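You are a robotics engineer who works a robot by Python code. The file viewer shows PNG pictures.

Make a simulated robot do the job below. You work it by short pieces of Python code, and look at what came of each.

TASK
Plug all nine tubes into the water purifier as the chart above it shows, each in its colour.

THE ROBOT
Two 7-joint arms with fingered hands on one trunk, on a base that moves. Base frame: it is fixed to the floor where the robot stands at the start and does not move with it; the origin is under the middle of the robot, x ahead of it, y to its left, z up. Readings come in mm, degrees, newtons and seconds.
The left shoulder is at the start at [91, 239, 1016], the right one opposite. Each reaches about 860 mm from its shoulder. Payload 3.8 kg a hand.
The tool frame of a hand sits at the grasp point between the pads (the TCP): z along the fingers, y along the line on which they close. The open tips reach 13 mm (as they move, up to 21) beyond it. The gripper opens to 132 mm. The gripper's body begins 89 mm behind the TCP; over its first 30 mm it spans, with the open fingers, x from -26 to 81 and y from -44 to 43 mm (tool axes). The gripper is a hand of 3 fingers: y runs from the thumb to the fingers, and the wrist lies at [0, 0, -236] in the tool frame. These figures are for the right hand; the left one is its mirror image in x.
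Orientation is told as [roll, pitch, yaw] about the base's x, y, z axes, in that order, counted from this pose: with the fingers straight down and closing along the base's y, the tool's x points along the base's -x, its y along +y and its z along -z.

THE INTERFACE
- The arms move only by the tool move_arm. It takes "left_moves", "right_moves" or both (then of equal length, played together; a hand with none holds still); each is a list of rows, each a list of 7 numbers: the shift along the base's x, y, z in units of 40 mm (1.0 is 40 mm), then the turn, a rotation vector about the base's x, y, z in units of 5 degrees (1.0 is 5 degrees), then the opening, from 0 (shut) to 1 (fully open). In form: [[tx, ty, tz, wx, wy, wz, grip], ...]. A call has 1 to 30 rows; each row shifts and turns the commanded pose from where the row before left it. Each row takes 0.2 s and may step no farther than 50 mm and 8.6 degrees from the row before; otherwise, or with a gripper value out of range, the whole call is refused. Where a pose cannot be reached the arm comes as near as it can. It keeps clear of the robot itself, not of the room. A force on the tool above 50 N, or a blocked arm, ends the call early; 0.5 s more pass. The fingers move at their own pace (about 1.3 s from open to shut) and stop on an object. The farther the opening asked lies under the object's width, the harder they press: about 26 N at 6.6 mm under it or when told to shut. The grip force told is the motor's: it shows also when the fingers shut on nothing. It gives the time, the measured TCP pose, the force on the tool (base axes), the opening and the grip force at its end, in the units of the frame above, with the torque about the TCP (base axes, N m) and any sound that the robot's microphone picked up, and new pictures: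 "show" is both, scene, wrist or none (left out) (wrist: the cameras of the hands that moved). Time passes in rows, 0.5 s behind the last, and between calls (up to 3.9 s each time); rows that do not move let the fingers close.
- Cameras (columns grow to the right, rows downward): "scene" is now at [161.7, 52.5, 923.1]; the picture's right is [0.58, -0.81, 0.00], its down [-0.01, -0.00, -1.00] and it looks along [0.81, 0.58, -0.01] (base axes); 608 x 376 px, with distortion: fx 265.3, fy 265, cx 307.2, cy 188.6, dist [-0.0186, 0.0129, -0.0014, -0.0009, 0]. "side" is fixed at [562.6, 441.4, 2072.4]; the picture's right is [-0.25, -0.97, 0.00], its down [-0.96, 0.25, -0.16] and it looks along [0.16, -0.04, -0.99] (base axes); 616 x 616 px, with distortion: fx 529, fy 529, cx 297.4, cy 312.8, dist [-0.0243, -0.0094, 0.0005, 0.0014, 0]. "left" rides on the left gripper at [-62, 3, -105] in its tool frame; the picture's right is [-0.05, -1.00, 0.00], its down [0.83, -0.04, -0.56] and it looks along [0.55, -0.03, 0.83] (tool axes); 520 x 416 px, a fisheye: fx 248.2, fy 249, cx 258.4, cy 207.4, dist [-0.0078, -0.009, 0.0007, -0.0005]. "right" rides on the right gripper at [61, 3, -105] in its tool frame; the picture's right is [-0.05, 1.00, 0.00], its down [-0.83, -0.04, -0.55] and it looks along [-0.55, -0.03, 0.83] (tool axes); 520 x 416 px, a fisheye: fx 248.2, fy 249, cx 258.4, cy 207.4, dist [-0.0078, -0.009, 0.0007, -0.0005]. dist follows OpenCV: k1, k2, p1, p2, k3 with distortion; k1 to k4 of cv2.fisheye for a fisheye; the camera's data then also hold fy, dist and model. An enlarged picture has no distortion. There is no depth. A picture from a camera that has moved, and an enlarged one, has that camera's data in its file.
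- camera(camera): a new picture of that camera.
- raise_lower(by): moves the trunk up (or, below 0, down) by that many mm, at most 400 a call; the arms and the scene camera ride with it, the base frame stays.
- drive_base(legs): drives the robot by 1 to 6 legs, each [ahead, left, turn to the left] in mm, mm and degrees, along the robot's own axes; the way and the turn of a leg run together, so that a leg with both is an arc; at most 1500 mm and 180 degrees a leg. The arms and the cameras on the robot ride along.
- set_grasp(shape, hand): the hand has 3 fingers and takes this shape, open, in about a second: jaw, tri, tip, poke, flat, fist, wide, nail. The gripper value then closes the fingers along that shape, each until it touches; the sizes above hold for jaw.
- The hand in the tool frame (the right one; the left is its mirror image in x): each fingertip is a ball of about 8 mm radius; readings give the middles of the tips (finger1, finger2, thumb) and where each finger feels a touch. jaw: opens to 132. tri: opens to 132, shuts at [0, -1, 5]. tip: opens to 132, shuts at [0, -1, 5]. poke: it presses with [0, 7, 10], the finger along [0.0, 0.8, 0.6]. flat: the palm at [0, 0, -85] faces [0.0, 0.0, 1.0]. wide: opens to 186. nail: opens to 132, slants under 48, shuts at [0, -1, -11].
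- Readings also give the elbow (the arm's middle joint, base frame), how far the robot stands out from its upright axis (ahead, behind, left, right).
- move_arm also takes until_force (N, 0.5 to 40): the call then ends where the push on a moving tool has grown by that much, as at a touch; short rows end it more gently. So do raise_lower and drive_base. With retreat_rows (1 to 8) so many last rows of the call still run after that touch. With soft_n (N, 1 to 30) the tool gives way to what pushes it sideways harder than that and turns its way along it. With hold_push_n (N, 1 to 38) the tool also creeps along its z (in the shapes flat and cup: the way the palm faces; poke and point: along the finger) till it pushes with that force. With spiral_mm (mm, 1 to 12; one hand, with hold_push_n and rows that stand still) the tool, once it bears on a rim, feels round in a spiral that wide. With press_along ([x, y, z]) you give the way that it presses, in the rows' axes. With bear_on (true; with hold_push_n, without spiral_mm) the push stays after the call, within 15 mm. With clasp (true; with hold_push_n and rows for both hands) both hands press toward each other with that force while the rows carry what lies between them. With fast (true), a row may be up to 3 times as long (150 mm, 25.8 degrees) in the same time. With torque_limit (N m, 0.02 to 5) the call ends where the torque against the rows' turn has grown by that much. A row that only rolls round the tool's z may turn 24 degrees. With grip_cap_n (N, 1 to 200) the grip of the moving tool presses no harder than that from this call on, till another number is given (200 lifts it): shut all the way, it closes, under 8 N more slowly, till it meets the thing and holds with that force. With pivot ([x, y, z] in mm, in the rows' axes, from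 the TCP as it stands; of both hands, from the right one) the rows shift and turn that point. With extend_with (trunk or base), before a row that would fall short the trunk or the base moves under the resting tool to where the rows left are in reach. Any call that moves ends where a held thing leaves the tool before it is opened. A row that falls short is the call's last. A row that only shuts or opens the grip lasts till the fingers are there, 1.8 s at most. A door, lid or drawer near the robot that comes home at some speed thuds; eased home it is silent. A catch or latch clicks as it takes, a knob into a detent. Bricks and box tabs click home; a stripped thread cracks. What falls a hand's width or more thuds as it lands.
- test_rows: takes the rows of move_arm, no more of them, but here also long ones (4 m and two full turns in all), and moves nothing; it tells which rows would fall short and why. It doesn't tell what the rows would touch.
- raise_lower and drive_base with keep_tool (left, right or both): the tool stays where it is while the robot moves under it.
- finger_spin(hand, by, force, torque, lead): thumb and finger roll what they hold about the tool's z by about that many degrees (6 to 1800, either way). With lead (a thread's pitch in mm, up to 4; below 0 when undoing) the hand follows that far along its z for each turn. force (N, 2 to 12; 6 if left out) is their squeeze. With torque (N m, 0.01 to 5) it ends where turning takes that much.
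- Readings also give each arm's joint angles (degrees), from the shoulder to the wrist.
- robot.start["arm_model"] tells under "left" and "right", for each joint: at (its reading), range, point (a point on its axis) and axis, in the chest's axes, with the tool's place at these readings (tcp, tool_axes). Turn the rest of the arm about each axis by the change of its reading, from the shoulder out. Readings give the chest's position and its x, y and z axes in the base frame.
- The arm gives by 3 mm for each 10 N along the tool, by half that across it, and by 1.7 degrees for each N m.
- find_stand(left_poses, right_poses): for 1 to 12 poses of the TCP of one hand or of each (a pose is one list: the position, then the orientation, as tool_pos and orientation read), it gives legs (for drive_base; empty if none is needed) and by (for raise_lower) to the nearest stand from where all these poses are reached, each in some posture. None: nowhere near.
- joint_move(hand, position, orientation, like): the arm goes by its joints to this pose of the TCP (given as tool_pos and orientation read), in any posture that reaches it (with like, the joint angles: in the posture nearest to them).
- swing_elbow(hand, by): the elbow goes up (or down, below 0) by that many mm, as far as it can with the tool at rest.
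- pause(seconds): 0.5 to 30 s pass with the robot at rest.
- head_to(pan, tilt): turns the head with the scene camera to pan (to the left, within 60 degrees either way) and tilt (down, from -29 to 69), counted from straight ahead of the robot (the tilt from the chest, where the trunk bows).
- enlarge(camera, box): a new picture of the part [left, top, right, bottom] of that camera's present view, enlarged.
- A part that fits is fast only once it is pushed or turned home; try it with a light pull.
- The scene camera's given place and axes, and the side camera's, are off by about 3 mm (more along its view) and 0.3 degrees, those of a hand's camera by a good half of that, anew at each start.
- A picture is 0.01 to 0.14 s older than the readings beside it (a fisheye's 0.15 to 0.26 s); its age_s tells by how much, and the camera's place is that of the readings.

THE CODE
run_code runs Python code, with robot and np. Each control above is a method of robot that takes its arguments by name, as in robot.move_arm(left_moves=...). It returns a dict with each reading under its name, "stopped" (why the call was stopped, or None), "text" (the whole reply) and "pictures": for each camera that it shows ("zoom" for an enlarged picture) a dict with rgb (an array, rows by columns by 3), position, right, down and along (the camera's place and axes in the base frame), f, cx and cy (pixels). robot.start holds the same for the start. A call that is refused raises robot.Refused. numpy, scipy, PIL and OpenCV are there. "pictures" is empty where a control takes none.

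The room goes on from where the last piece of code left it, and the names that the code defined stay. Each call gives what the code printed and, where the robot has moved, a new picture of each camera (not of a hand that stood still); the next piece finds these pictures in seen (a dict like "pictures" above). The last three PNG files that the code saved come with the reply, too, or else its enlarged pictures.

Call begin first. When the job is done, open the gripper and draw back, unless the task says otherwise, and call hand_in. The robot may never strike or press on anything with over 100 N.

Request:
begin()

```text
The code runs in /workdir/runs/start0.
t: 0.0
left_tool_pos: [349.0, 404.9, 986.8]
left_orientation: [0.0, 0.0, 0.1]
left_force: [-0.8, -0.5, -0.5]
left_ft_torque: [-0.02, -0.01, 0.01]
left_gripper_width: 131.7
left_gripper_force: 0.1
left_shape: jaw
left_fingertips: [[-11.6, 73.5, 5.1], [12.3, 73.9, 5.3], [-0.1, -75.6, 4.1]]
left_joint angles: [68.2, 137.4, -27.0, 117.8, -48.4, 86.8, -69.8]
left_elbow: [59.1, 489.0, 1219.3]
right_tool_pos: [439.2, 22.3, 987.2]
right_orientation: [-0.1, -0.1, 0.0]
right_force: [-0.4, 0.3, -0.3]
right_ft_torque: [-0.03, -0.03, 0.02]
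right_gripper_width: 131.9
right_gripper_force: 0.1
right_shape: jaw
right_fingertips: [[12.1, 73.7, 4.8], [-12.7, 73.7, 4.4], [0.6, -75.8, 4.4]]
right_joint angles: [126.4, 34.5, -51.0, 93.8, 100.9, -115.2, 1.5]
right_elbow: [416.1, -247.4, 1091.6]
trunk travel left (down, up): [-325.0, 157.0]
robot x, y, heading: [1.8, -2.3, 0.2]
stands out: [498.0, 283.0, 565.0, 314.0]
chest position: [50.7, -0.4, 1024.5]
chest axes: [[0.8578, 0.0, -0.514], [0.0, 1.0, 0.0], [0.514, 0.0, 0.8578]]
head pan, tilt: [35.6, 0.4]
at 0 s; pictures: scene, right, left, side
```

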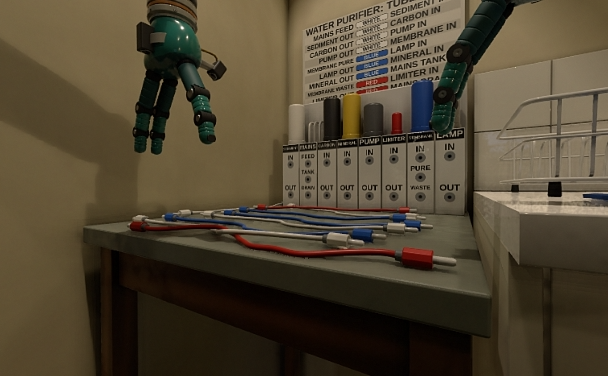

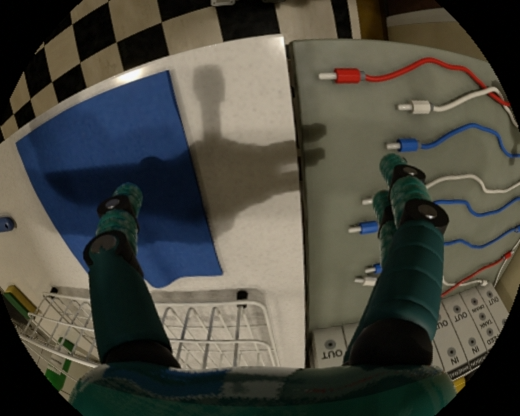

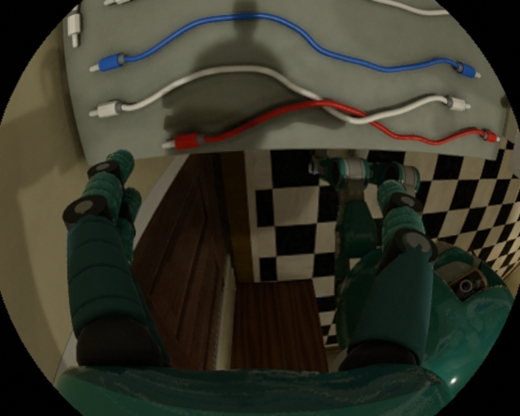

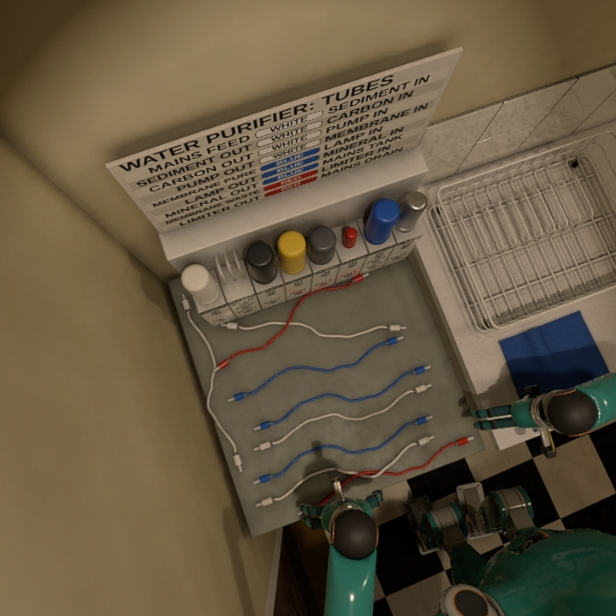

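```python
from PIL import Image
import cv2, json
print(robot.start.keys())
print({k:v for k,v in robot.start['pictures']['scene'].items() if k!='rgb'})
print(robot.start['arm_model'])
r=robot.enlarge(camera='side',box=[100,30,480,260]); Image.fromarray(r['pictures']['zoom']['rgb']).save('a.png')
print(r['text'], r['pictures']['zoom']['rgb'].shape)
r=robot.enlarge(camera='scene',box=[275,110,475,230]); Image.fromarray(r['pictures']['zoom']['rgb']).save('b.png')
r=robot.enlarge(camera='side',box=[160,250,490,550]); Image.fromarray(r['pictures']['zoom']['rgb']).save('c.png')
```

```text
dict_keys(['stopped', 'text', 't', 'left_tool_pos', 'left_orientation', 'left_force', 'left_ft_torque', 'left_gripper_width', 'left_gripper_force', 'left_shape', 'left_fingertips', 'left_joint angles', 'left_elbow', 'right_tool_pos', 'right_orientation', 'right_force', 'right_ft_torque', 'right_gripper_width', 'right_gripper_force', 'right_shape', 'right_fingertips', 'right_joint angles', 'right_elbow', 'trunk travel left (down, up)', 'robot x, y, heading', 'stands out', 'chest position', 'chest axes', 'head pan, tilt', 'pictures', 'arm_model'])
{'position': array([161.7,  52.5, 923.1]), 'right': array([ 0.582 , -0.8132,  0.    ]), 'down': array([-0.0053, -0.0038, -1.    ]), 'along': array([ 0.8132,  0.582 , -0.0065]), 'f': 265.3, 'cx': 307.2, 'cy': 188.6, 'fy': 265.0, 'dist': array([-0.0186,  0.0129, -0.0014, -0.0009,  0.    ]), 'model': 'radial', 'age_s': 0.048}
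{'left': {'at': [68.21, 137.44, -26.99, 117.82, -48.39, 86.77, -69.82], 'range': [[-66.0, 170.0], [-23.0, 147.0], [-147.0, 147.0], [2.0, 144.0], [-164.0, 164.0], [-115.0, 115.0], [-172.0, 172.0]], 'point': [[20.0, 173.9, 0.0], [38.9, 239.1, 12.3], [-6.3, 313.6, 54.2], [-91.3, 487.9, 173.4], [-14.7, 475.4, 236.0], [153.9, 405.8, 323.7], [182.1, 405.8, 276.5]], 'axis': [[0.0, -0.9553, -0.2955], [0.3712, -0.2744, 0.8871], [0.4678, -0.77, -0.4339], [0.5463, 0.6379, -0.5428], [-0.8328, 0.3443, -0.4335], [0.2958, 0.9386, 0.1773], [-0.514, -0.0001, 0.8578]], 'slides': [False, False, False, False, False, False, False], 'tcp': [275.3, 405.8, 121.0], 'tool_axes': [[-0.8578, 0.0, -0.514], [0.0, 1.0, 0.0], [0.514, 0.0001, -0.8578]]}, 'right': {'at': [126.36, 34.46, -50.99, 93.85, 100.95, -115.17, 1.47], 'range': [[-66.0, 170.0], [-23.0, 147.0], [-147.0, 147.0], [2.0, 144.0], [-164.0, 164.0], [-115.0, 115.0], [-172.0, 172.0]], 'point': [[20.0, -173.9, 0.0], [36.4, -233.3, 31.0], [110.8, -244.6, 91.8], [278.8, -244.2, 245.4], [278.4, -159.7, 298.3], [230.2, 23.4, 369.6], [258.5, 23.4, 322.5]], 'axis': [[0.0, -0.9553, 0.2955], [0.5928, -0.238, -0.7694], [0.769, -0.1164, 0.6285], [-0.6112, -0.422, 0.6696], [-0.2385, 0.9049, 0.3525], [0.857, 0.0254, 0.5146], [0.5148, -0.0002, -0.8573]], 'slides': [False, False, False, False, False, False, False], 'tcp': [351.8, 23.4, 167.0], 'tool_axes': [[-0.8573, 0.0004, -0.5148], [0.0004, 1.0, 0.0], [0.5148, -0.0002, -0.8573]]}}
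1.60 times; it has an f, cx and cy of its own (616, 616, 3)
at 0 s; pictures: a.png, b.png, c.png
```

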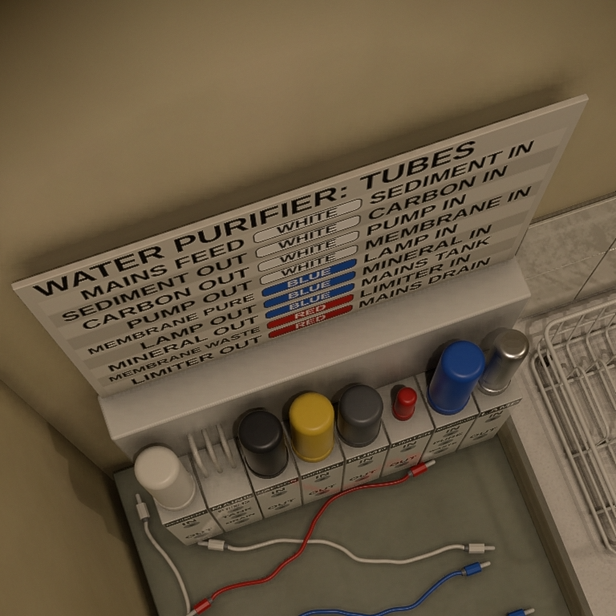

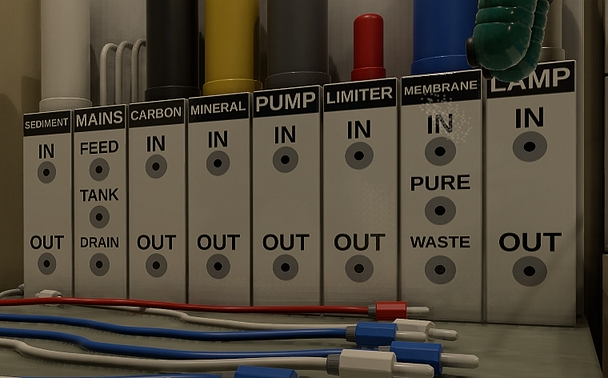

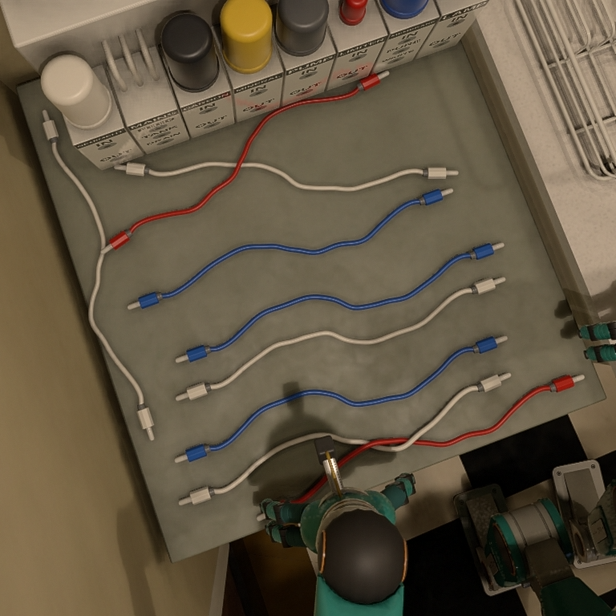

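```python
from scipy.spatial.transform import Rotation as Rot
np.set_printoptions(precision=1,suppress=True,linewidth=160)
def Kd(p):
    K=np.array([[p['f'],0,p['cx']],[0,p.get('fy',p['f']),p['cy']],[0,0,1.]])
    return K,p.get('dist',None),p.get('model',None)
def Rc(p):
    M=np.array([p['right'],p['down'],p['along']],float).T
    u,s,vt=np.linalg.svd(M); return u@vt
def ray(p,u,v):
    K,d,m=Kd(p); pt=np.array([[[u,v]]],float)
    if d is None: n=np.array([(u-K[0,2])/K[0,0],(v-K[1,2])/K[1,1]])
    elif m=='radial': n=cv2.undistortPoints(pt,K,np.array(d,float))[0,0]
    else: n=cv2.fisheye.undistortPoints(pt,K,np.array(d,float)[:4])[0,0]
    r=Rc(p)@np.array([n[0],n[1],1.]); return np.array(p['position'],float),r/np.linalg.norm(r)
def proj(p,P):
    P=np.atleast_2d(np.array(P,float)); K,d,m=Kd(p)
    c=(P-p['position'])@Rc(p)
    if d is None: o=c[:,:2]/c[:,2:]*[K[0,0],K[1,1]]+K[:2,2]
    elif m=='radial': o=cv2.projectPoints(c,np.zeros(3),np.zeros(3),K,np.array(d,float))[0][:,0]
    else:
        rr=np.hypot(c[:,0],c[:,1]); th=np.arctan2(rr,c[:,2]); d=np.array(d)
        td=th*(1+d[0]*th**2+d[1]*th**4+d[2]*th**6+d[3]*th**8)
        o=c[:,:2]/np.maximum(rr,1e-9)[:,None]*td[:,None]*[K[0,0],K[1,1]]+K[:2,2]
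    return o if len(o)>1 else o[0]
def onplane(p,u,v,P0,n):
    o,r=ray(p,u,v); n=np.array(n,float); return o+r*((np.array(P0)-o)@n)/(r@n)
def onz(p,u,v,z): return onplane(p,u,v,[0,0,z],[0,0,1])
def tri(*obs):
    A=np.zeros((3,3));b=np.zeros(3);rs=[ray(*o) for o in obs]
    for o,r in rs:
        M=np.eye(3)-np.outer(r,r);A+=M;b+=M@o
    P=np.linalg.solve(A,b)
    return P,[round(float(np.linalg.norm(np.cross(P-o,r))),1) for o,r in rs]
def zoom(cam,box,name=None):
    p=robot.enlarge(camera=cam,box=[int(round(b)) for b in box])['pictures']['zoom']
    if name: Image.fromarray(p['rgb']).save(name)
    return p
S=robot.start['pictures']
for k in S: print(k,{a:b for a,b in S[k].items() if a!='rgb'})
zs=zoom('side',[160,250,490,550]); zc=zoom('scene',[275,110,475,230])
print({a:b for a,b in zs.items() if a!='rgb'})
print('red tip near', tri((S['side'],472,438),(S['scene'],455,262),(S['right'],319,76)))
print('table corner nr', tri((S['side'],485,449),(S['scene'],492,298),(S['right'],291,41)))
print('table corner nl', tri((S['side'],252,535),(S['scene'],84,226)))
print('red far tip', tri((zs,387,73),(zc,428,310)))
z1=zoom('scene',[60,180,280,300],'a.png')
z2=zoom('scene',[300,190,470,290],'b.png')
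z3=zoom('scene',[285,0,485,124],'c.png')
```

```text
scene {'position': array([161.7,  52.5, 923.1]), 'right': array([ 0.6, -0.8,  0. ]), 'down': array([-0., -0., -1.]), 'along': array([ 0.8,  0.6, -0. ]), 'f': 265.3, 'cx': 307.2, 'cy': 188.6, 'fy': 265.0, 'dist': array([-0.,  0., -0., -0.,  0.]), 'model': 'radial', 'age_s': 0.048}
right {'position': array([ 376.8,   27. , 1093.6]), 'right': array([ 0.1,  1. , -0. ]), 'down': array([ 0.8, -0. ,  0.6]), 'along': array([ 0.6, -0. , -0.8]), 'f': 248.2, 'cx': 258.4, 'cy': 207.4, 'fy': 249.0, 'dist': array([-0., -0.,  0., -0.]), 'model': 'fisheye', 'age_s': 0.204}
left {'position': array([ 410.8,  408.9, 1092.6]), 'right': array([ 0.1, -1. ,  0. ]), 'down': array([-0.8, -0. ,  0.6]), 'along': array([-0.6, -0. , -0.8]), 'f': 248.2, 'cx': 258.4, 'cy': 207.4, 'fy': 249.0, 'dist': array([-0., -0.,  0., -0.]), 'model': 'fisheye', 'age_s': 0.193}
side {'position': array([ 562.6,  441.4, 2072.4]), 'right': array([-0.3, -1. ,  0. ]), 'down': array([-1. ,  0.2, -0.2]), 'along': array([ 0.2, -0. , -1. ]), 'f': 529.0, 'cx': 297.4, 'cy': 312.8, 'fy': 529.0, 'dist': array([-0., -0.,  0.,  0.,  0.]), 'model': 'radial', 'age_s': 0.032}
{'position': array([ 562.6,  441.4, 2072.4]), 'right': array([-0.3, -1. ,  0. ]), 'down': array([-1. ,  0.2, -0.2]), 'along': array([ 0.2, -0. , -1. ]), 'f': 980.0, 'cx': 256.8, 'cy': 144.9, 'age_s': 0.032}
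red tip near (array([388.5,  80.9, 865.4]), [5.0, 3.6, 2.6])
table corner nr (array([355.7,  57.2, 854.8]), [4.1, 3.5, 2.1])
table corner nl (array([304.7, 611. , 856.8]), [2.0, 2.0])
red far tip (array([805.5, 206.1, 868.5]), [3.3, 3.3])
at 0 s; pictures: a.png, b.png, c.png
```

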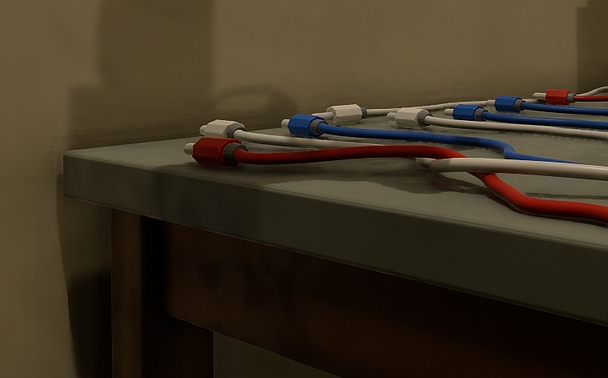

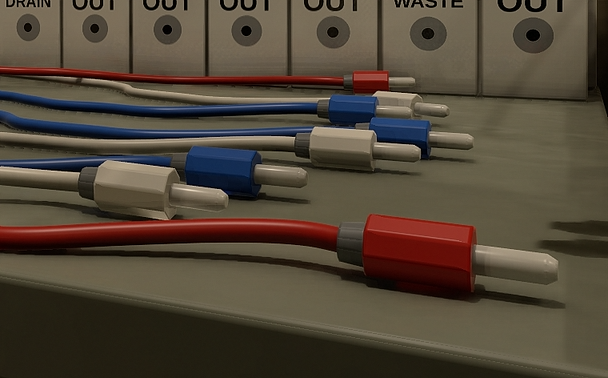

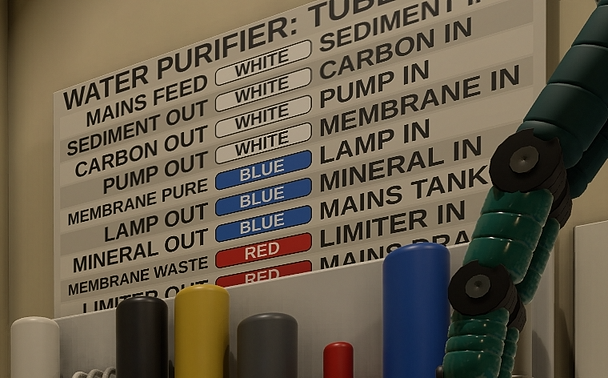

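```python
zs2=zoom('side',[185,225,425,345],'a.png')
zr=zoom('right',[300,260,520,400],'b.png')
zr2=zoom('right',[300,40,460,170],'c.png')
```

```text
at 0 s; pictures: a.png, b.png, c.png
```

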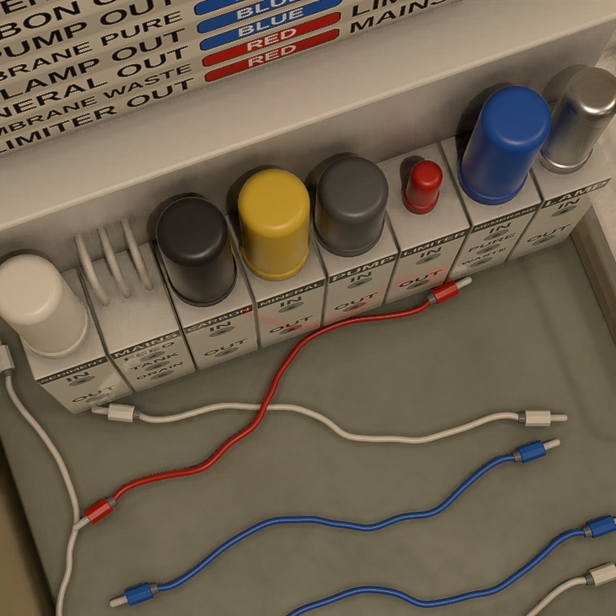

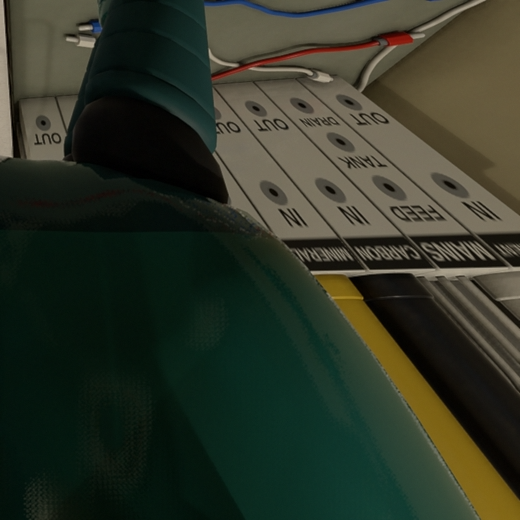

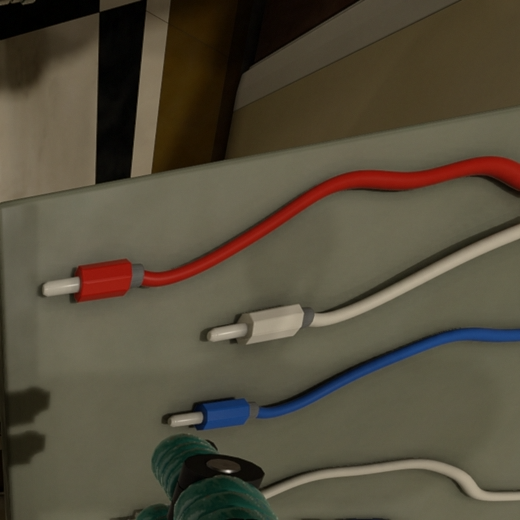

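```python
T={}
T['sed in']=tri((zc,46,172),(zs2,82,381),(zr,450,184))
T['sed out']=tri((zc,47,264),(zs2,103,402),(zr,349,101))
T['carb in']=tri((zc,156,166),(zs2,222,333),(zr,331,189))
T['carb out']=tri((zc,156,265),(zs2,230,356),(zr,255,107))
T['min in']=tri((zc,218,163),(zs2,293,308),(zr,273,191))
T['lamp out']=tri((zc,529,271),(zs2,549,242),(zr,43,122))
T['lamp in']=tri((zc,529,146),(zs2,566,210))
T['pump in']=tri((zc,285,160),(zs2,361,283))
for k in T: print(k,T[k])
for n,(u,v) in dict(nl=(172,562),nr=(606,399),fl=(19,87)).items(): print(n,onz(zs,u,v,857))
pl={'W1a':(46,112),'W1b':(153,440),'W2a':(116,168),'W2b':(458,173),'R1a':(103,251),'R1b':(387,73),'B1a':(128,306),'B1b':(452,190),'B2a':(176,359),'B2b':(504,245),'W3a':(176,398),'W3b':(505,280),'B3a':(175,460),'B3b':(508,338),'W4a':(179,502),'W4b':(511,375),'R2a':(258,519),'R2b':(583,377)}
for k in pl: print(k,onz(zs,*pl[k],865))
```

```text
sed in (array([779. , 557.5, 990.9]), [1.0, 1.9, 1.6])
sed out (array([775. , 553.5, 900.8]), [2.1, 2.7, 2.9])
carb in (array([789.3, 437.4, 991. ]), [1.7, 2.6, 1.4])
carb out (array([786.9, 435.3, 900.7]), [1.4, 3.1, 2.5])
min in (array([794.6, 376.6, 990.7]), [1.3, 2.0, 1.2])
lamp out (array([814.1, 136.7, 901.8]), [1.9, 0.7, 2.0])
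lamp in (array([817.3, 137.6, 990.6]), [1.3, 1.3])
pump in (array([800.5, 317.5, 989.6]), [1.5, 1.5])
nl [302.7 611.4 857. ]
nr [352.6  61.  857. ]
fl [906.2 664.5 857. ]
W1a [864. 637. 865.]
W1b [443.6 599.7 865. ]
W2a [772.8 568.  865. ]
W2b [660.3 157.8 865. ]
R1a [676.6 606.8 865. ]
R1b [805.2 208.7 865. ]
B1a [604.1 592.4 865. ]
B1b [641.8 171.  865. ]
B2a [528.3 550.8 865. ]
B2b [560.6 128.3 865. ]
W3a [483.9 561.7 865. ]
W3b [519.5 139.5 865. ]
B3a [414.8 579.7 865. ]
B3b [452.  156.2 865. ]
W4a [367.4 586.5 865. ]
W4b [409.3 165.4 865. ]
R2a [325.6 501.2 865. ]
R2b [385.4  82.3 865. ]
at 0 s; pictures: none, as the robot has not moved
```

```python
import time,datetime
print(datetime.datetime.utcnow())
for sh in ['tri','nail','tip']:
    r=robot.set_grasp(shape=sh,hand='left'); print(sh,r['left_fingertips'],r['left_gripper_width'])
    for g in [0.25,0.12]:
        r=robot.move_arm(left_moves=[[0,0,0,0,0,0,g]],show='none'); print('  ',g,r['left_fingertips'],r['left_gripper_width'])
    p=zoom('scene',[90,0,260,180]); Image.fromarray(np.hstack([p['rgb'],cv2.resize(robot.camera(camera='left')['pictures']['left']['rgb'],(470,376))]) if p['rgb'].shape[0]==376 else p['rgb']).save(sh+'.png')
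print(r['text'])
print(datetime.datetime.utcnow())
```

```text
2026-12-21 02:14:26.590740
tri [[-11.6, 73.5, 5.1], [12.3, 73.9, 5.3], [-0.1, -75.6, 4.1]] 131.7
   0.25 [[-12.2, 23.7, 5.1], [11.9, 23.6, 4.9], [-0.5, -24.7, 4.1]] 32.0
   0.12 [[-12.0, 14.7, 5.0], [12.0, 15.2, 4.7], [-0.4, -13.4, 3.2]] 15.0
nail [[-12.5, 71.8, 6.1], [11.9, 72.8, 6.1], [-0.7, -73.8, 4.6]] 131.8
   0.25 [[-12.5, 24.1, -11.0], [12.2, 23.6, -11.3], [0.1, -24.9, -12.2]] 33.0
   0.12 [[-12.2, 16.0, -10.7], [11.7, 16.4, -11.4], [-0.1, -17.6, -12.3]] 15.3
tip [[-11.4, 71.7, 6.3], [12.2, 72.8, 5.9], [0.0, -73.4, 4.3]] 124.5
   0.25 [[-11.5, 24.7, 5.4], [12.0, 24.0, 4.6], [-0.1, -25.4, 4.1]] 33.4
   0.12 [[-12.3, 15.5, 4.8], [11.6, 16.1, 5.0], [-0.1, -16.6, 3.7]] 15.8
t: 14.7
left_tool_pos: [349.0, 404.9, 986.8]
left_orientation: [0.0, 0.0, 0.1]
left_force: [0.6, 0.4, -0.4]
left_mean force: [-0.04, 0.1, 0.06]
left_ft_torque: [-0.01, 0.0, -0.02]
left_gripper_width: 15.8
left_gripper_force: 0.0
left_shape: tip
left_fingertips: [[-12.3, 15.5, 4.8], [11.6, 16.1, 5.0], [-0.1, -16.6, 3.7]]
left_joint angles: [68.2, 137.4, -27.0, 117.8, -48.4, 86.8, -69.8]
left_elbow: [59.1, 489.0, 1219.3]
right_tool_pos: [439.2, 22.3, 987.2]
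right_orientation: [-0.1, -0.1, 0.0]
right_force: [-0.9, 0.5, -0.6]
right_mean force: [0.04, -0.11, -0.05]
right_ft_torque: [-0.01, 0.01, 0.0]
right_gripper_width: 131.9
right_gripper_force: 0.1
right_shape: jaw
right_fingertips: [[12.1, 73.7, 4.8], [-12.7, 73.7, 4.4], [0.6, -75.8, 4.4]]
right_joint angles: [126.4, 34.5, -51.0, 93.8, 100.9, -115.2, 1.5]
right_elbow: [416.1, -247.4, 1091.6]
left joints allow a turn about the tool's z of: [110.0, -250.0]
trunk travel left (down, up): [-325.0, 157.0]
robot x, y, heading: [1.8, -2.3, 0.2]
stands out: [498.0, 283.0, 565.0, 314.0]
chest position: [50.7, -0.4, 1024.5]
chest axes: [[0.8578, 0.0, -0.5141], [0.0, 1.0, 0.0], [0.5141, 0.0, 0.8578]]
head pan, tilt: [35.6, 0.4]
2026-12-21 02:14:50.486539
at 15 s; pictures: scene, left, side, tri.png, nail.png, tip.png
```

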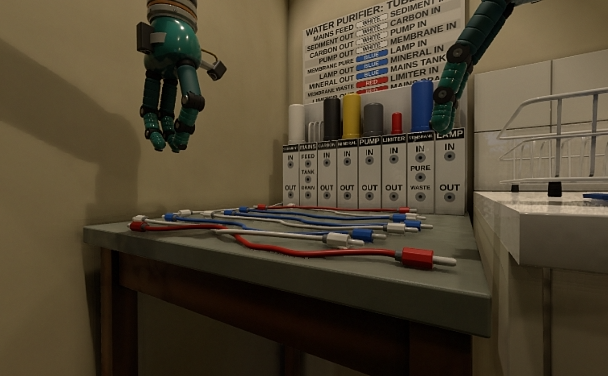

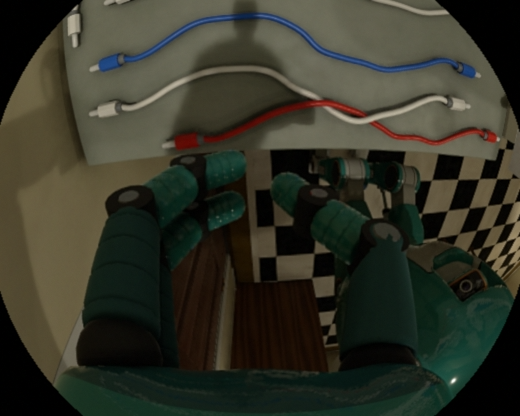

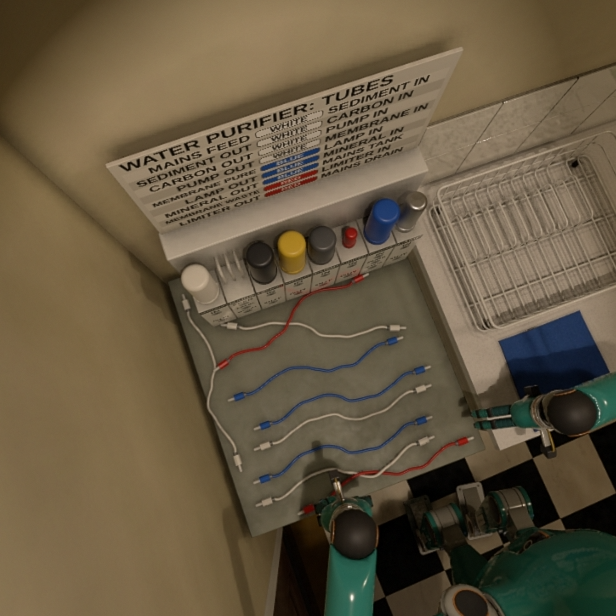

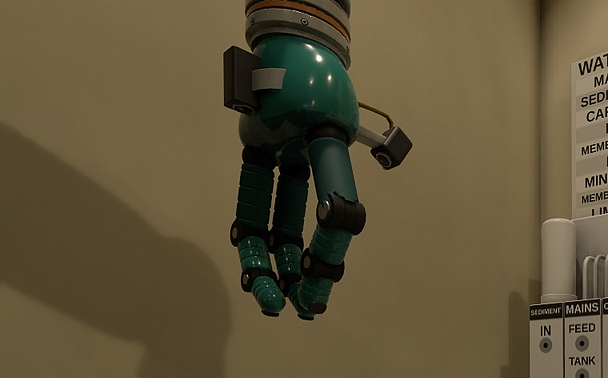

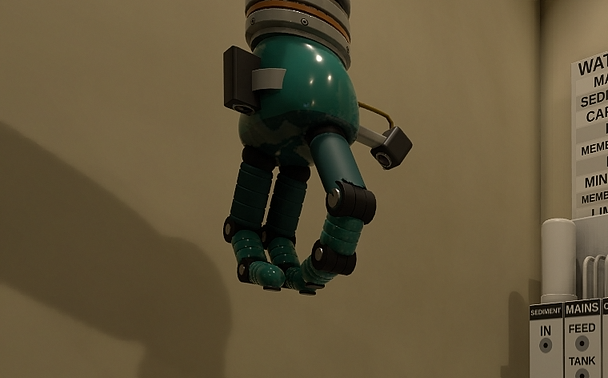

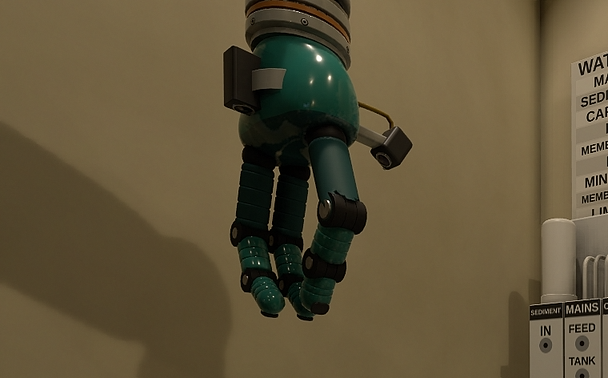

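```python
r=robot.raise_lower(by=150); print(r['text'])
p=zoom('side',[330,400,616,616],'a.png')
p=zoom('left',[260,100,520,360],'b.png')
r=robot.head_to(pan=35,tilt=40); 
```

```text
t: 17.1
left_tool_pos: [350.1, 405.4, 1134.7]
left_orientation: [0.0, 0.2, 0.0]
left_force: [0.8, -0.7, 0.0]
left_ft_torque: [0.02, 0.03, 0.01]
left_gripper_width: 15.7
left_gripper_force: 0.0
left_shape: tip
left_fingertips: [[-12.3, 15.5, 4.8], [11.6, 16.1, 5.0], [-0.1, -16.6, 3.7]]
left_joint angles: [56.4, 93.7, -15.4, 108.5, -71.9, 115.0, -52.7]
left_elbow: [123.8, 545.5, 1237.6]
right_tool_pos: [440.6, 22.1, 1133.0]
right_orientation: [0.0, 0.0, 0.2]
right_force: [-0.7, -0.1, 0.4]
right_ft_torque: [0.02, 0.02, 0.0]
right_gripper_width: 131.9
right_gripper_force: 0.0
right_shape: jaw
right_fingertips: [[12.1, 73.7, 4.8], [-12.7, 73.7, 4.4], [0.6, -75.8, 4.4]]
right_joint angles: [103.5, 26.0, -49.5, 80.0, 92.6, -115.0, -12.6]
right_elbow: [352.5, -232.1, 1246.5]
trunk travel left (down, up): [-475.0, 7.0]
robot x, y, heading: [1.8, -2.3, 0.2]
stands out: [484.0, 280.0, 610.0, 313.0]
chest position: [-9.7, 0.1, 1177.9]
chest axes: [[0.9876, -0.0001, -0.1567], [0.0001, 1.0, -0.0001], [0.1567, 0.0001, 0.9876]]
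head pan, tilt: [35.6, 0.4]
at 19 s; pictures: scene, right, left, side, a.png, b.png
```

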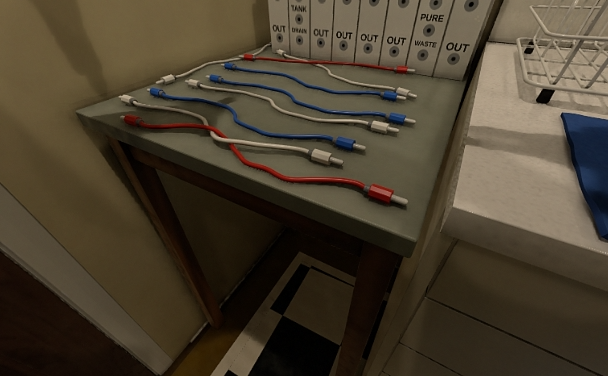

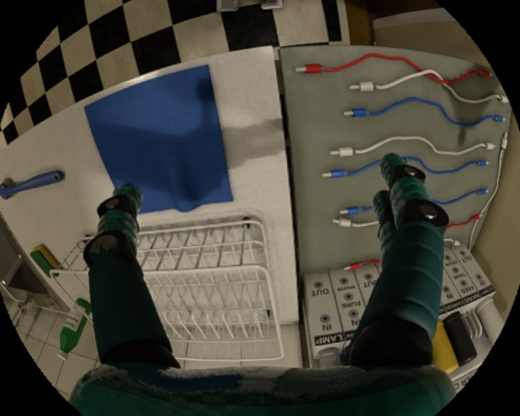

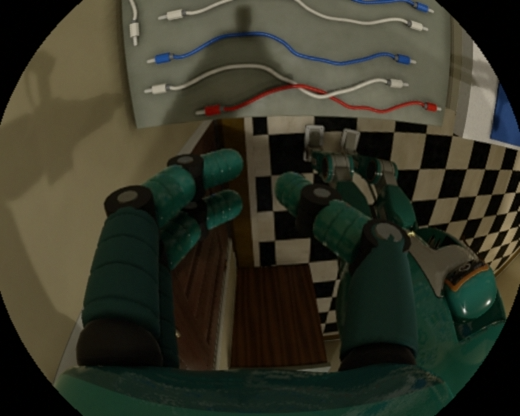

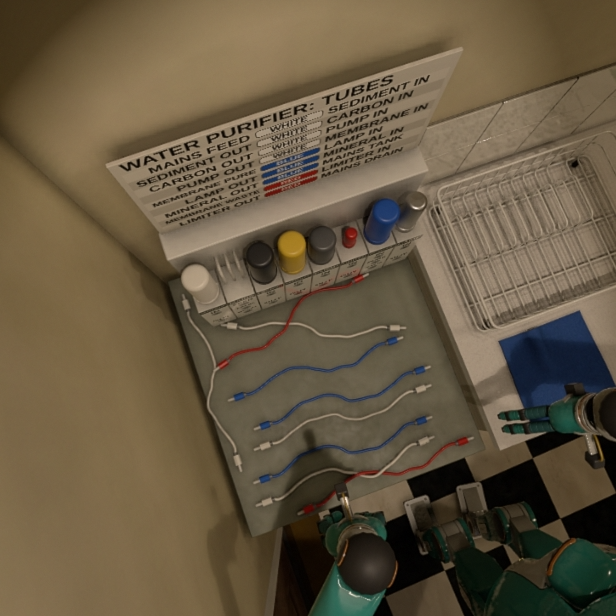

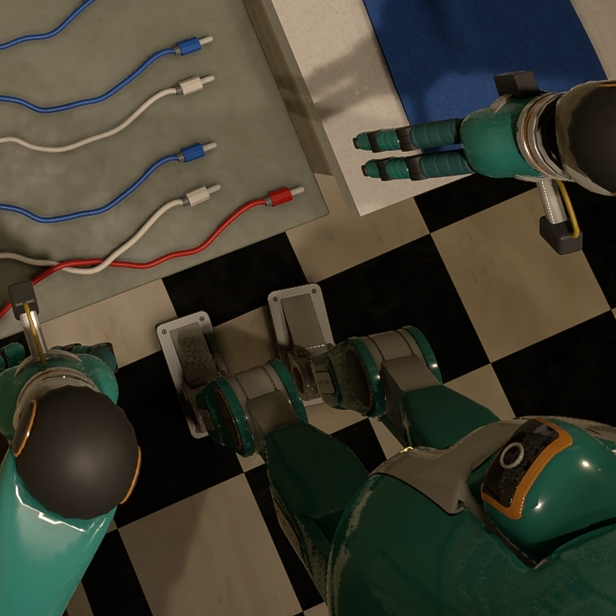

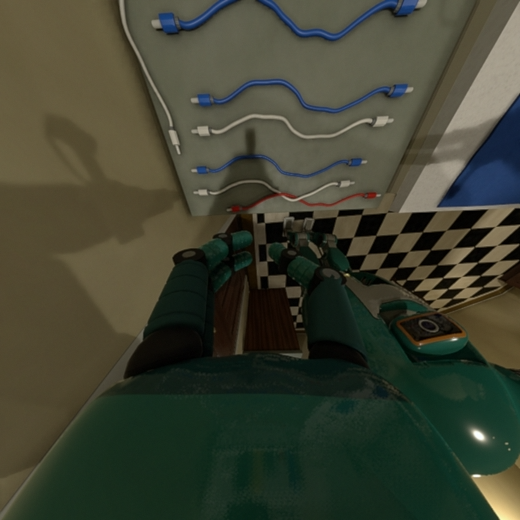

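```python
S1=dict(seen)
print('feet',[onz(S1['side'],*q,20) for q in [(404,501),(427,496),(456,487),(480,482),(420,555)]])
print('floor/wall',[onz(S1['scene'],*q,0) for q in [(172,365),(210,322),(222,303),(270,248)]])
print('knee',tri((S1['side'],443,522),(S1['left'],345,158)))
print('counter corner',tri((S1['side'],498,449),(S1['scene'],453,205),(S1['right'],273,46)))
print('chart tl',tri((S1['side'],106,160),(S['scene'],303,29)))
r=robot.head_to(pan=60,tilt=25); Image.fromarray(r['pictures']['scene']['rgb']).save('a.png'); S2=r['pictures']['scene']
r=robot.head_to(pan=60,tilt=60); Image.fromarray(r['pictures']['scene']['rgb']).save('b.png'); S3=r['pictures']['scene']
r=robot.head_to(pan=-40,tilt=50); Image.fromarray(r['pictures']['scene']['rgb']).save('c.png'); S4=r['pictures']['scene']
print(S2['position'],S3['position'])
r=robot.head_to(pan=35,tilt=10)
```

```text
feet [array([106.2, 149.6,  20. ]), array([101.7,  61.5,  20. ]), array([105.2, -53. ,  20. ]), array([  99.5, -145.7,   20. ]), array([-92.6, 146.1,  20. ])]
floor/wall [array([159.6, 600.8,   0. ]), array([329.2, 609.9,   0. ]), array([406.9, 630.5,   0. ]), array([727.3, 653.1,   0. ])]
knee (array([157.6, 142.1, 586.8]), [4.5, 4.5])
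counter corner (array([357.1,  45.7, 906.5]), [4.3, 4.3, 1.7])
chart tl (array([ 900.9,  597. , 1469.4]), [1.6, 1.6])
[ 172.2   66.2 1067. ] [ 165.5   39.4 1020. ]
at 25 s; pictures: scene, side, a.png, b.png, c.png
```

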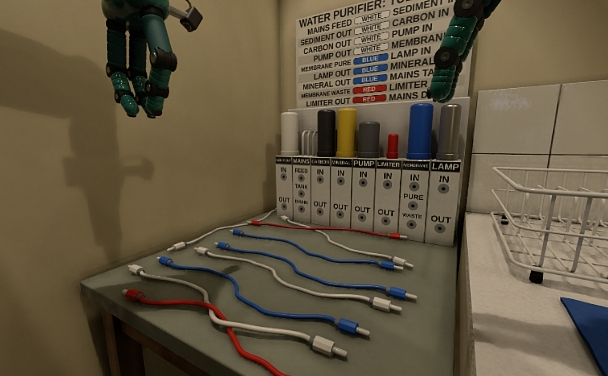

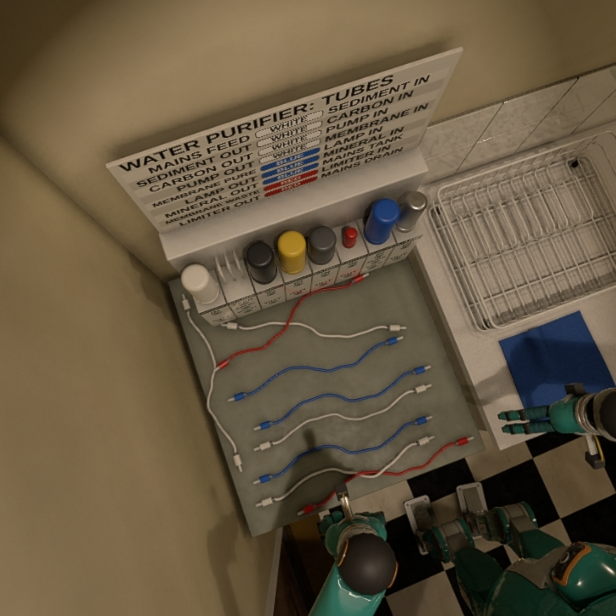

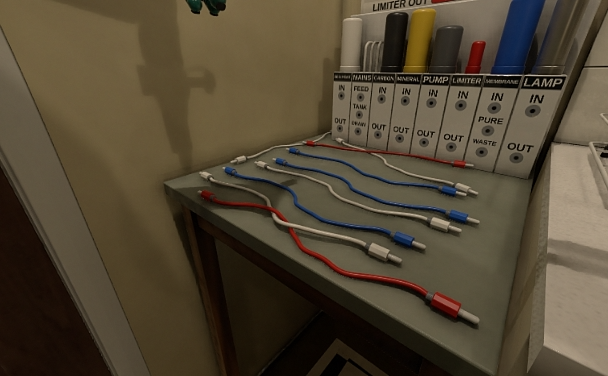

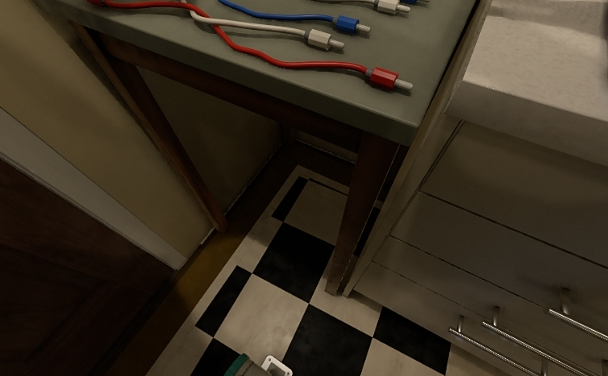

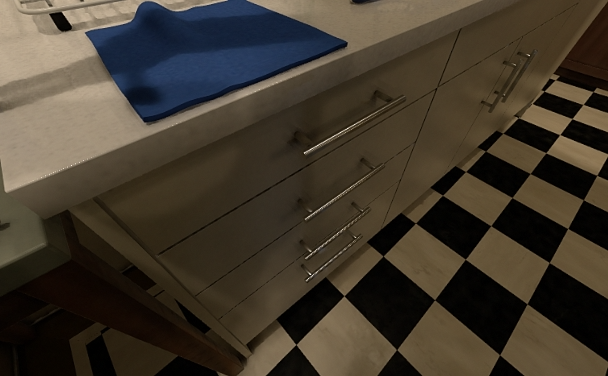

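```python
AM=robot.start['arm_model']
R0=np.diag([-1.,1,-1])
def ori2R(o): return Rot.from_euler('xyz',o,degrees=True).as_matrix()@R0
def R2ori(R): return Rot.from_matrix(R@R0.T).as_euler('xyz',degrees=True)
def rod(a,t):
    a=np.array(a,float);a/=np.linalg.norm(a);K=np.array([[0,-a[2],a[1]],[a[2],0,-a[0]],[-a[1],a[0],0]])
    return np.eye(3)+np.sin(t)*K+(1-np.cos(t))*K@K
def fk(hand,q,chest):
    m=AM[hand];R=np.array(chest[1]).T.copy();t=np.array(chest[0],float);pts=[];ax=[]
    for i in range(7):
        p=np.array(m['point'][i]);pts.append(R@p+t);ax.append(R@np.array(m['axis'][i]))
        Ri=rod(m['axis'][i],np.radians(q[i]-m['at'][i]))
        t=t+R@(p-Ri@p);R=R@Ri
    return R@np.array(m['tcp'])+t,R@np.array(m['tool_axes']).T,np.array(pts),np.array(ax)
def chest(r): return (r['chest position'],r['chest axes'])
r=robot.drive_base(legs=[[-60,-150,0]]); print(r['text'])
for h in ['left','right']:
    P,R,pts,ax=fk(h,r[h+'_joint angles'],chest(r)); print(P,R2ori(R),r[h+'_tool_pos'],pts)
    for q in [[0,0,0,0,0,0,0],[0,5,0,20,0,0,0],[-20,5,0,110,0,0,0]]:
        P,R,pts,ax=fk(h,q,chest(r)); print(q,P,R2ori(R),pts[[1,3,5]].tolist())
```

```text
t: 26.8
left_tool_pos: [288.5, 258.6, 1135.9]
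left_orientation: [-0.1, -0.1, 0.0]
left_force: [0.4, -0.3, 0.8]
left_ft_torque: [0.04, 0.04, 0.01]
left_gripper_width: 15.7
left_gripper_force: 0.0
left_shape: tip
left_fingertips: [[-12.3, 15.5, 4.8], [11.6, 16.1, 5.0], [-0.1, -16.6, 3.7]]
left_joint angles: [56.6, 93.8, -15.3, 108.6, -71.8, 115.0, -52.7]
left_elbow: [58.8, 397.2, 1236.8]
right_tool_pos: [377.1, -125.3, 1137.3]
right_orientation: [0.0, -0.3, 0.0]
right_force: [-0.1, -0.2, 0.1]
right_ft_torque: [-0.03, 0.03, 0.01]
right_gripper_width: 131.9
right_gripper_force: 0.0
right_shape: jaw
right_fingertips: [[12.1, 73.7, 4.8], [-12.7, 73.7, 4.4], [0.6, -75.8, 4.4]]
right_joint angles: [103.8, 26.0, -49.4, 80.0, 92.7, -115.0, -12.5]
right_elbow: [286.3, -382.1, 1246.7]
trunk travel left (down, up): [-475.0, 7.0]
robot x, y, heading: [-62.1, -145.8, 0.0]
stands out: [481.0, 280.0, 611.0, 312.0]
chest position: [-73.0, -147.0, 1177.1]
chest axes: [[0.9878, -0.0015, -0.1558], [0.0015, 1.0, -0.0005], [0.1558, 0.0002, 0.9878]]
head pan, tilt: [35.1, 10.0]
[ 288.6  258.  1135.8] [-0.  -0.1 -0.1] [288.5, 258.6, 1135.9] [[ -53.    26.9 1173.9]
 [ -34.7   93.1 1179.9]
 [ -13.6  186.6 1192.7]
 [  60.3  397.2 1237.3]
 [ 142.6  369.5 1286.2]
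 [ 288.2  258.1 1372.1]
 [ 288.2  258.1 1317.1]]
[0, 0, 0, 0, 0, 0, 0] [-186.2   95.7  328.1] [ -9.   -0.  -90.1] [[-52.83624905555581, 95.85934792192799, 1173.905875966954], [-73.87514309238041, 95.65845107275496, 850.851085596895], [-149.41691395776505, 95.68020810515583, 561.4654150799523]]
[0, 5, 0, 20, 0, 0, 0] [  0.  168.1 324.3] [ 11.    4.9 -90.9] [[-52.83624905555581, 95.85934792192799, 1173.905875966954], [-73.64312809547442, 123.7567095508933, 852.0409139675248], [-45.44316615248309, 148.8873481427201, 555.3509142894706]]
[-20, 5, 0, 110, 0, 0, 0] [335.7 161.1 775.4] [ 81.8   6.3 -86.9] [[-59.52997316794571, 95.51118264589726, 1176.136139531418], [-187.23199383024638, 120.94560357430748, 879.7359827081784], [102.31603498273688, 144.65091793891645, 808.6603805687373]]
[ 376.8 -124.2 1136. ] [ 0.1 -0.1  0. ] [377.1, -125.3, 1137.3] [[ -53.5 -320.9 1174.1]
 [ -30.3 -382.5 1194.8]
 [  65.5 -390.1 1206.2]
 [ 289.6 -380.7 1244.9]
 [ 336.8 -303.4 1286.6]
 [ 376.3 -124.4 1372.3]
 [ 376.5 -124.4 1317.4]]
[0, 0, 0, 0, 0, 0, 0] [-186.9 -390.2  328.3] [ -9.   -0.  -90.1] [[-53.6130496106141, -389.910551546449, 1174.1342129435384], [-74.58008810113421, -390.07942084568134, 851.0119319104978], [-150.1980781718479, -390.15281181378305, 561.7327546058943]]
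[0, 5, 0, 20, 0, 0, 0] [  -1.  -463.1  324.6] [ 11.   -5.  -89.3] [[-53.6130496106141, -389.910551546449, 1174.1342129435384], [-74.43075429022215, -418.1812063936722, 852.2431676800472], [-46.41490827556515, -443.6558720137548, 555.6532201422956]]
[-20, 5, 0, 110, 0, 0, 0] [ 334.6 -456.7  775.5] [ 81.8  -6.3 -93.3] [[-60.30670045013429, -389.5361338496906, 1176.3803228733761], [-188.04899709558006, -415.0183909490648, 879.9355950573806], [101.32145028957021, -439.6156148757491, 808.8053344309894]]
at 27 s; pictures: scene, right, left, side
```

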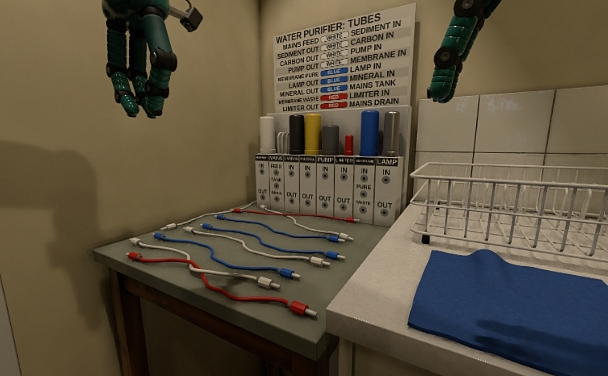

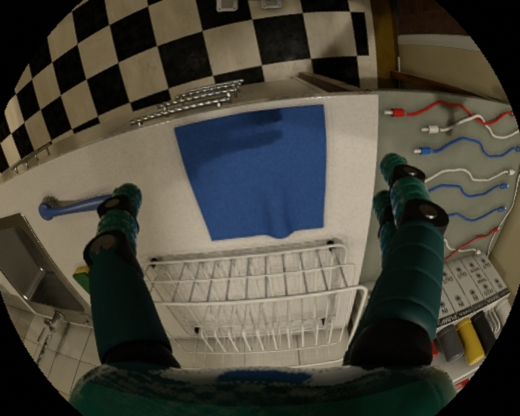

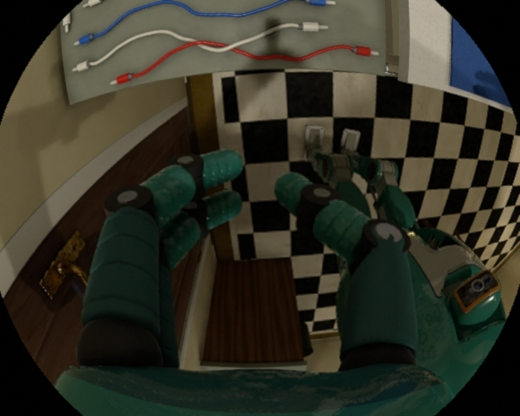

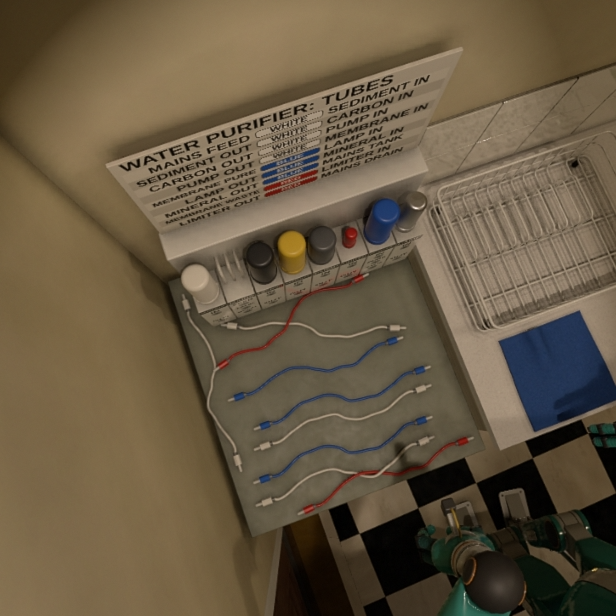

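```python
S5=dict(seen)
for a,b in [((236,267),(217,260)),((309,264),(291,257)),((234,366),(204,362)),((325,366),(305,361))]:
    print(tri((S1['left'],*a),(S5['left'],*b)), tri((S['left'],237,283),(S5['left'],217,260)))
print('on floor',[onz(S5['left'],*q,0) for q in [(217,260),(291,257),(312,334),(340,330)]])
print('handle', onplane(S5['left'],60,265,[0,590,0],[-0.09,1,0]))
Image.fromarray(cv2.resize(np.clip(S5['left']['rgb'].astype(float)*1.8,0,255).astype(np.uint8),None,fx=2,fy=2)).save('a.png')
Image.fromarray(cv2.resize(np.clip(S1['left']['rgb'].astype(float)*1.8,0,255).astype(np.uint8),None,fx=2,fy=2)).save('b.png')
zoom('scene',[265,0,425,120],'c.png');
```

```text
(array([-982.1,  502.5,  -33.8]), [4.1, 4.1]) (array([-876.8,  482.6,   61.8]), [0.2, 0.2])
(array([-861.7,  -25. ,   27.6]), [4.7, 4.7]) (array([-876.8,  482.6,   61.8]), [0.2, 0.2])
(array([-848.6,  465.9,  802.6]), [4.7, 4.7]) (array([-876.8,  482.6,   61.8]), [0.2, 0.2])
(array([-1017.4,   -66. ,   738.3]), [12.2, 12.2]) (array([-876.8,  482.6,   61.8]), [0.2, 0.2])
on floor [array([-941.3,  494.4,    0. ]), array([-882.8,  -32.5,    0. ]), array([-2087.3,  -443.3,     0. ]), array([-2037.4,  -754.7,     0. ])]
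handle [  70.4  596.3 1026.7]
at 27 s; pictures: a.png, b.png, c.png
```

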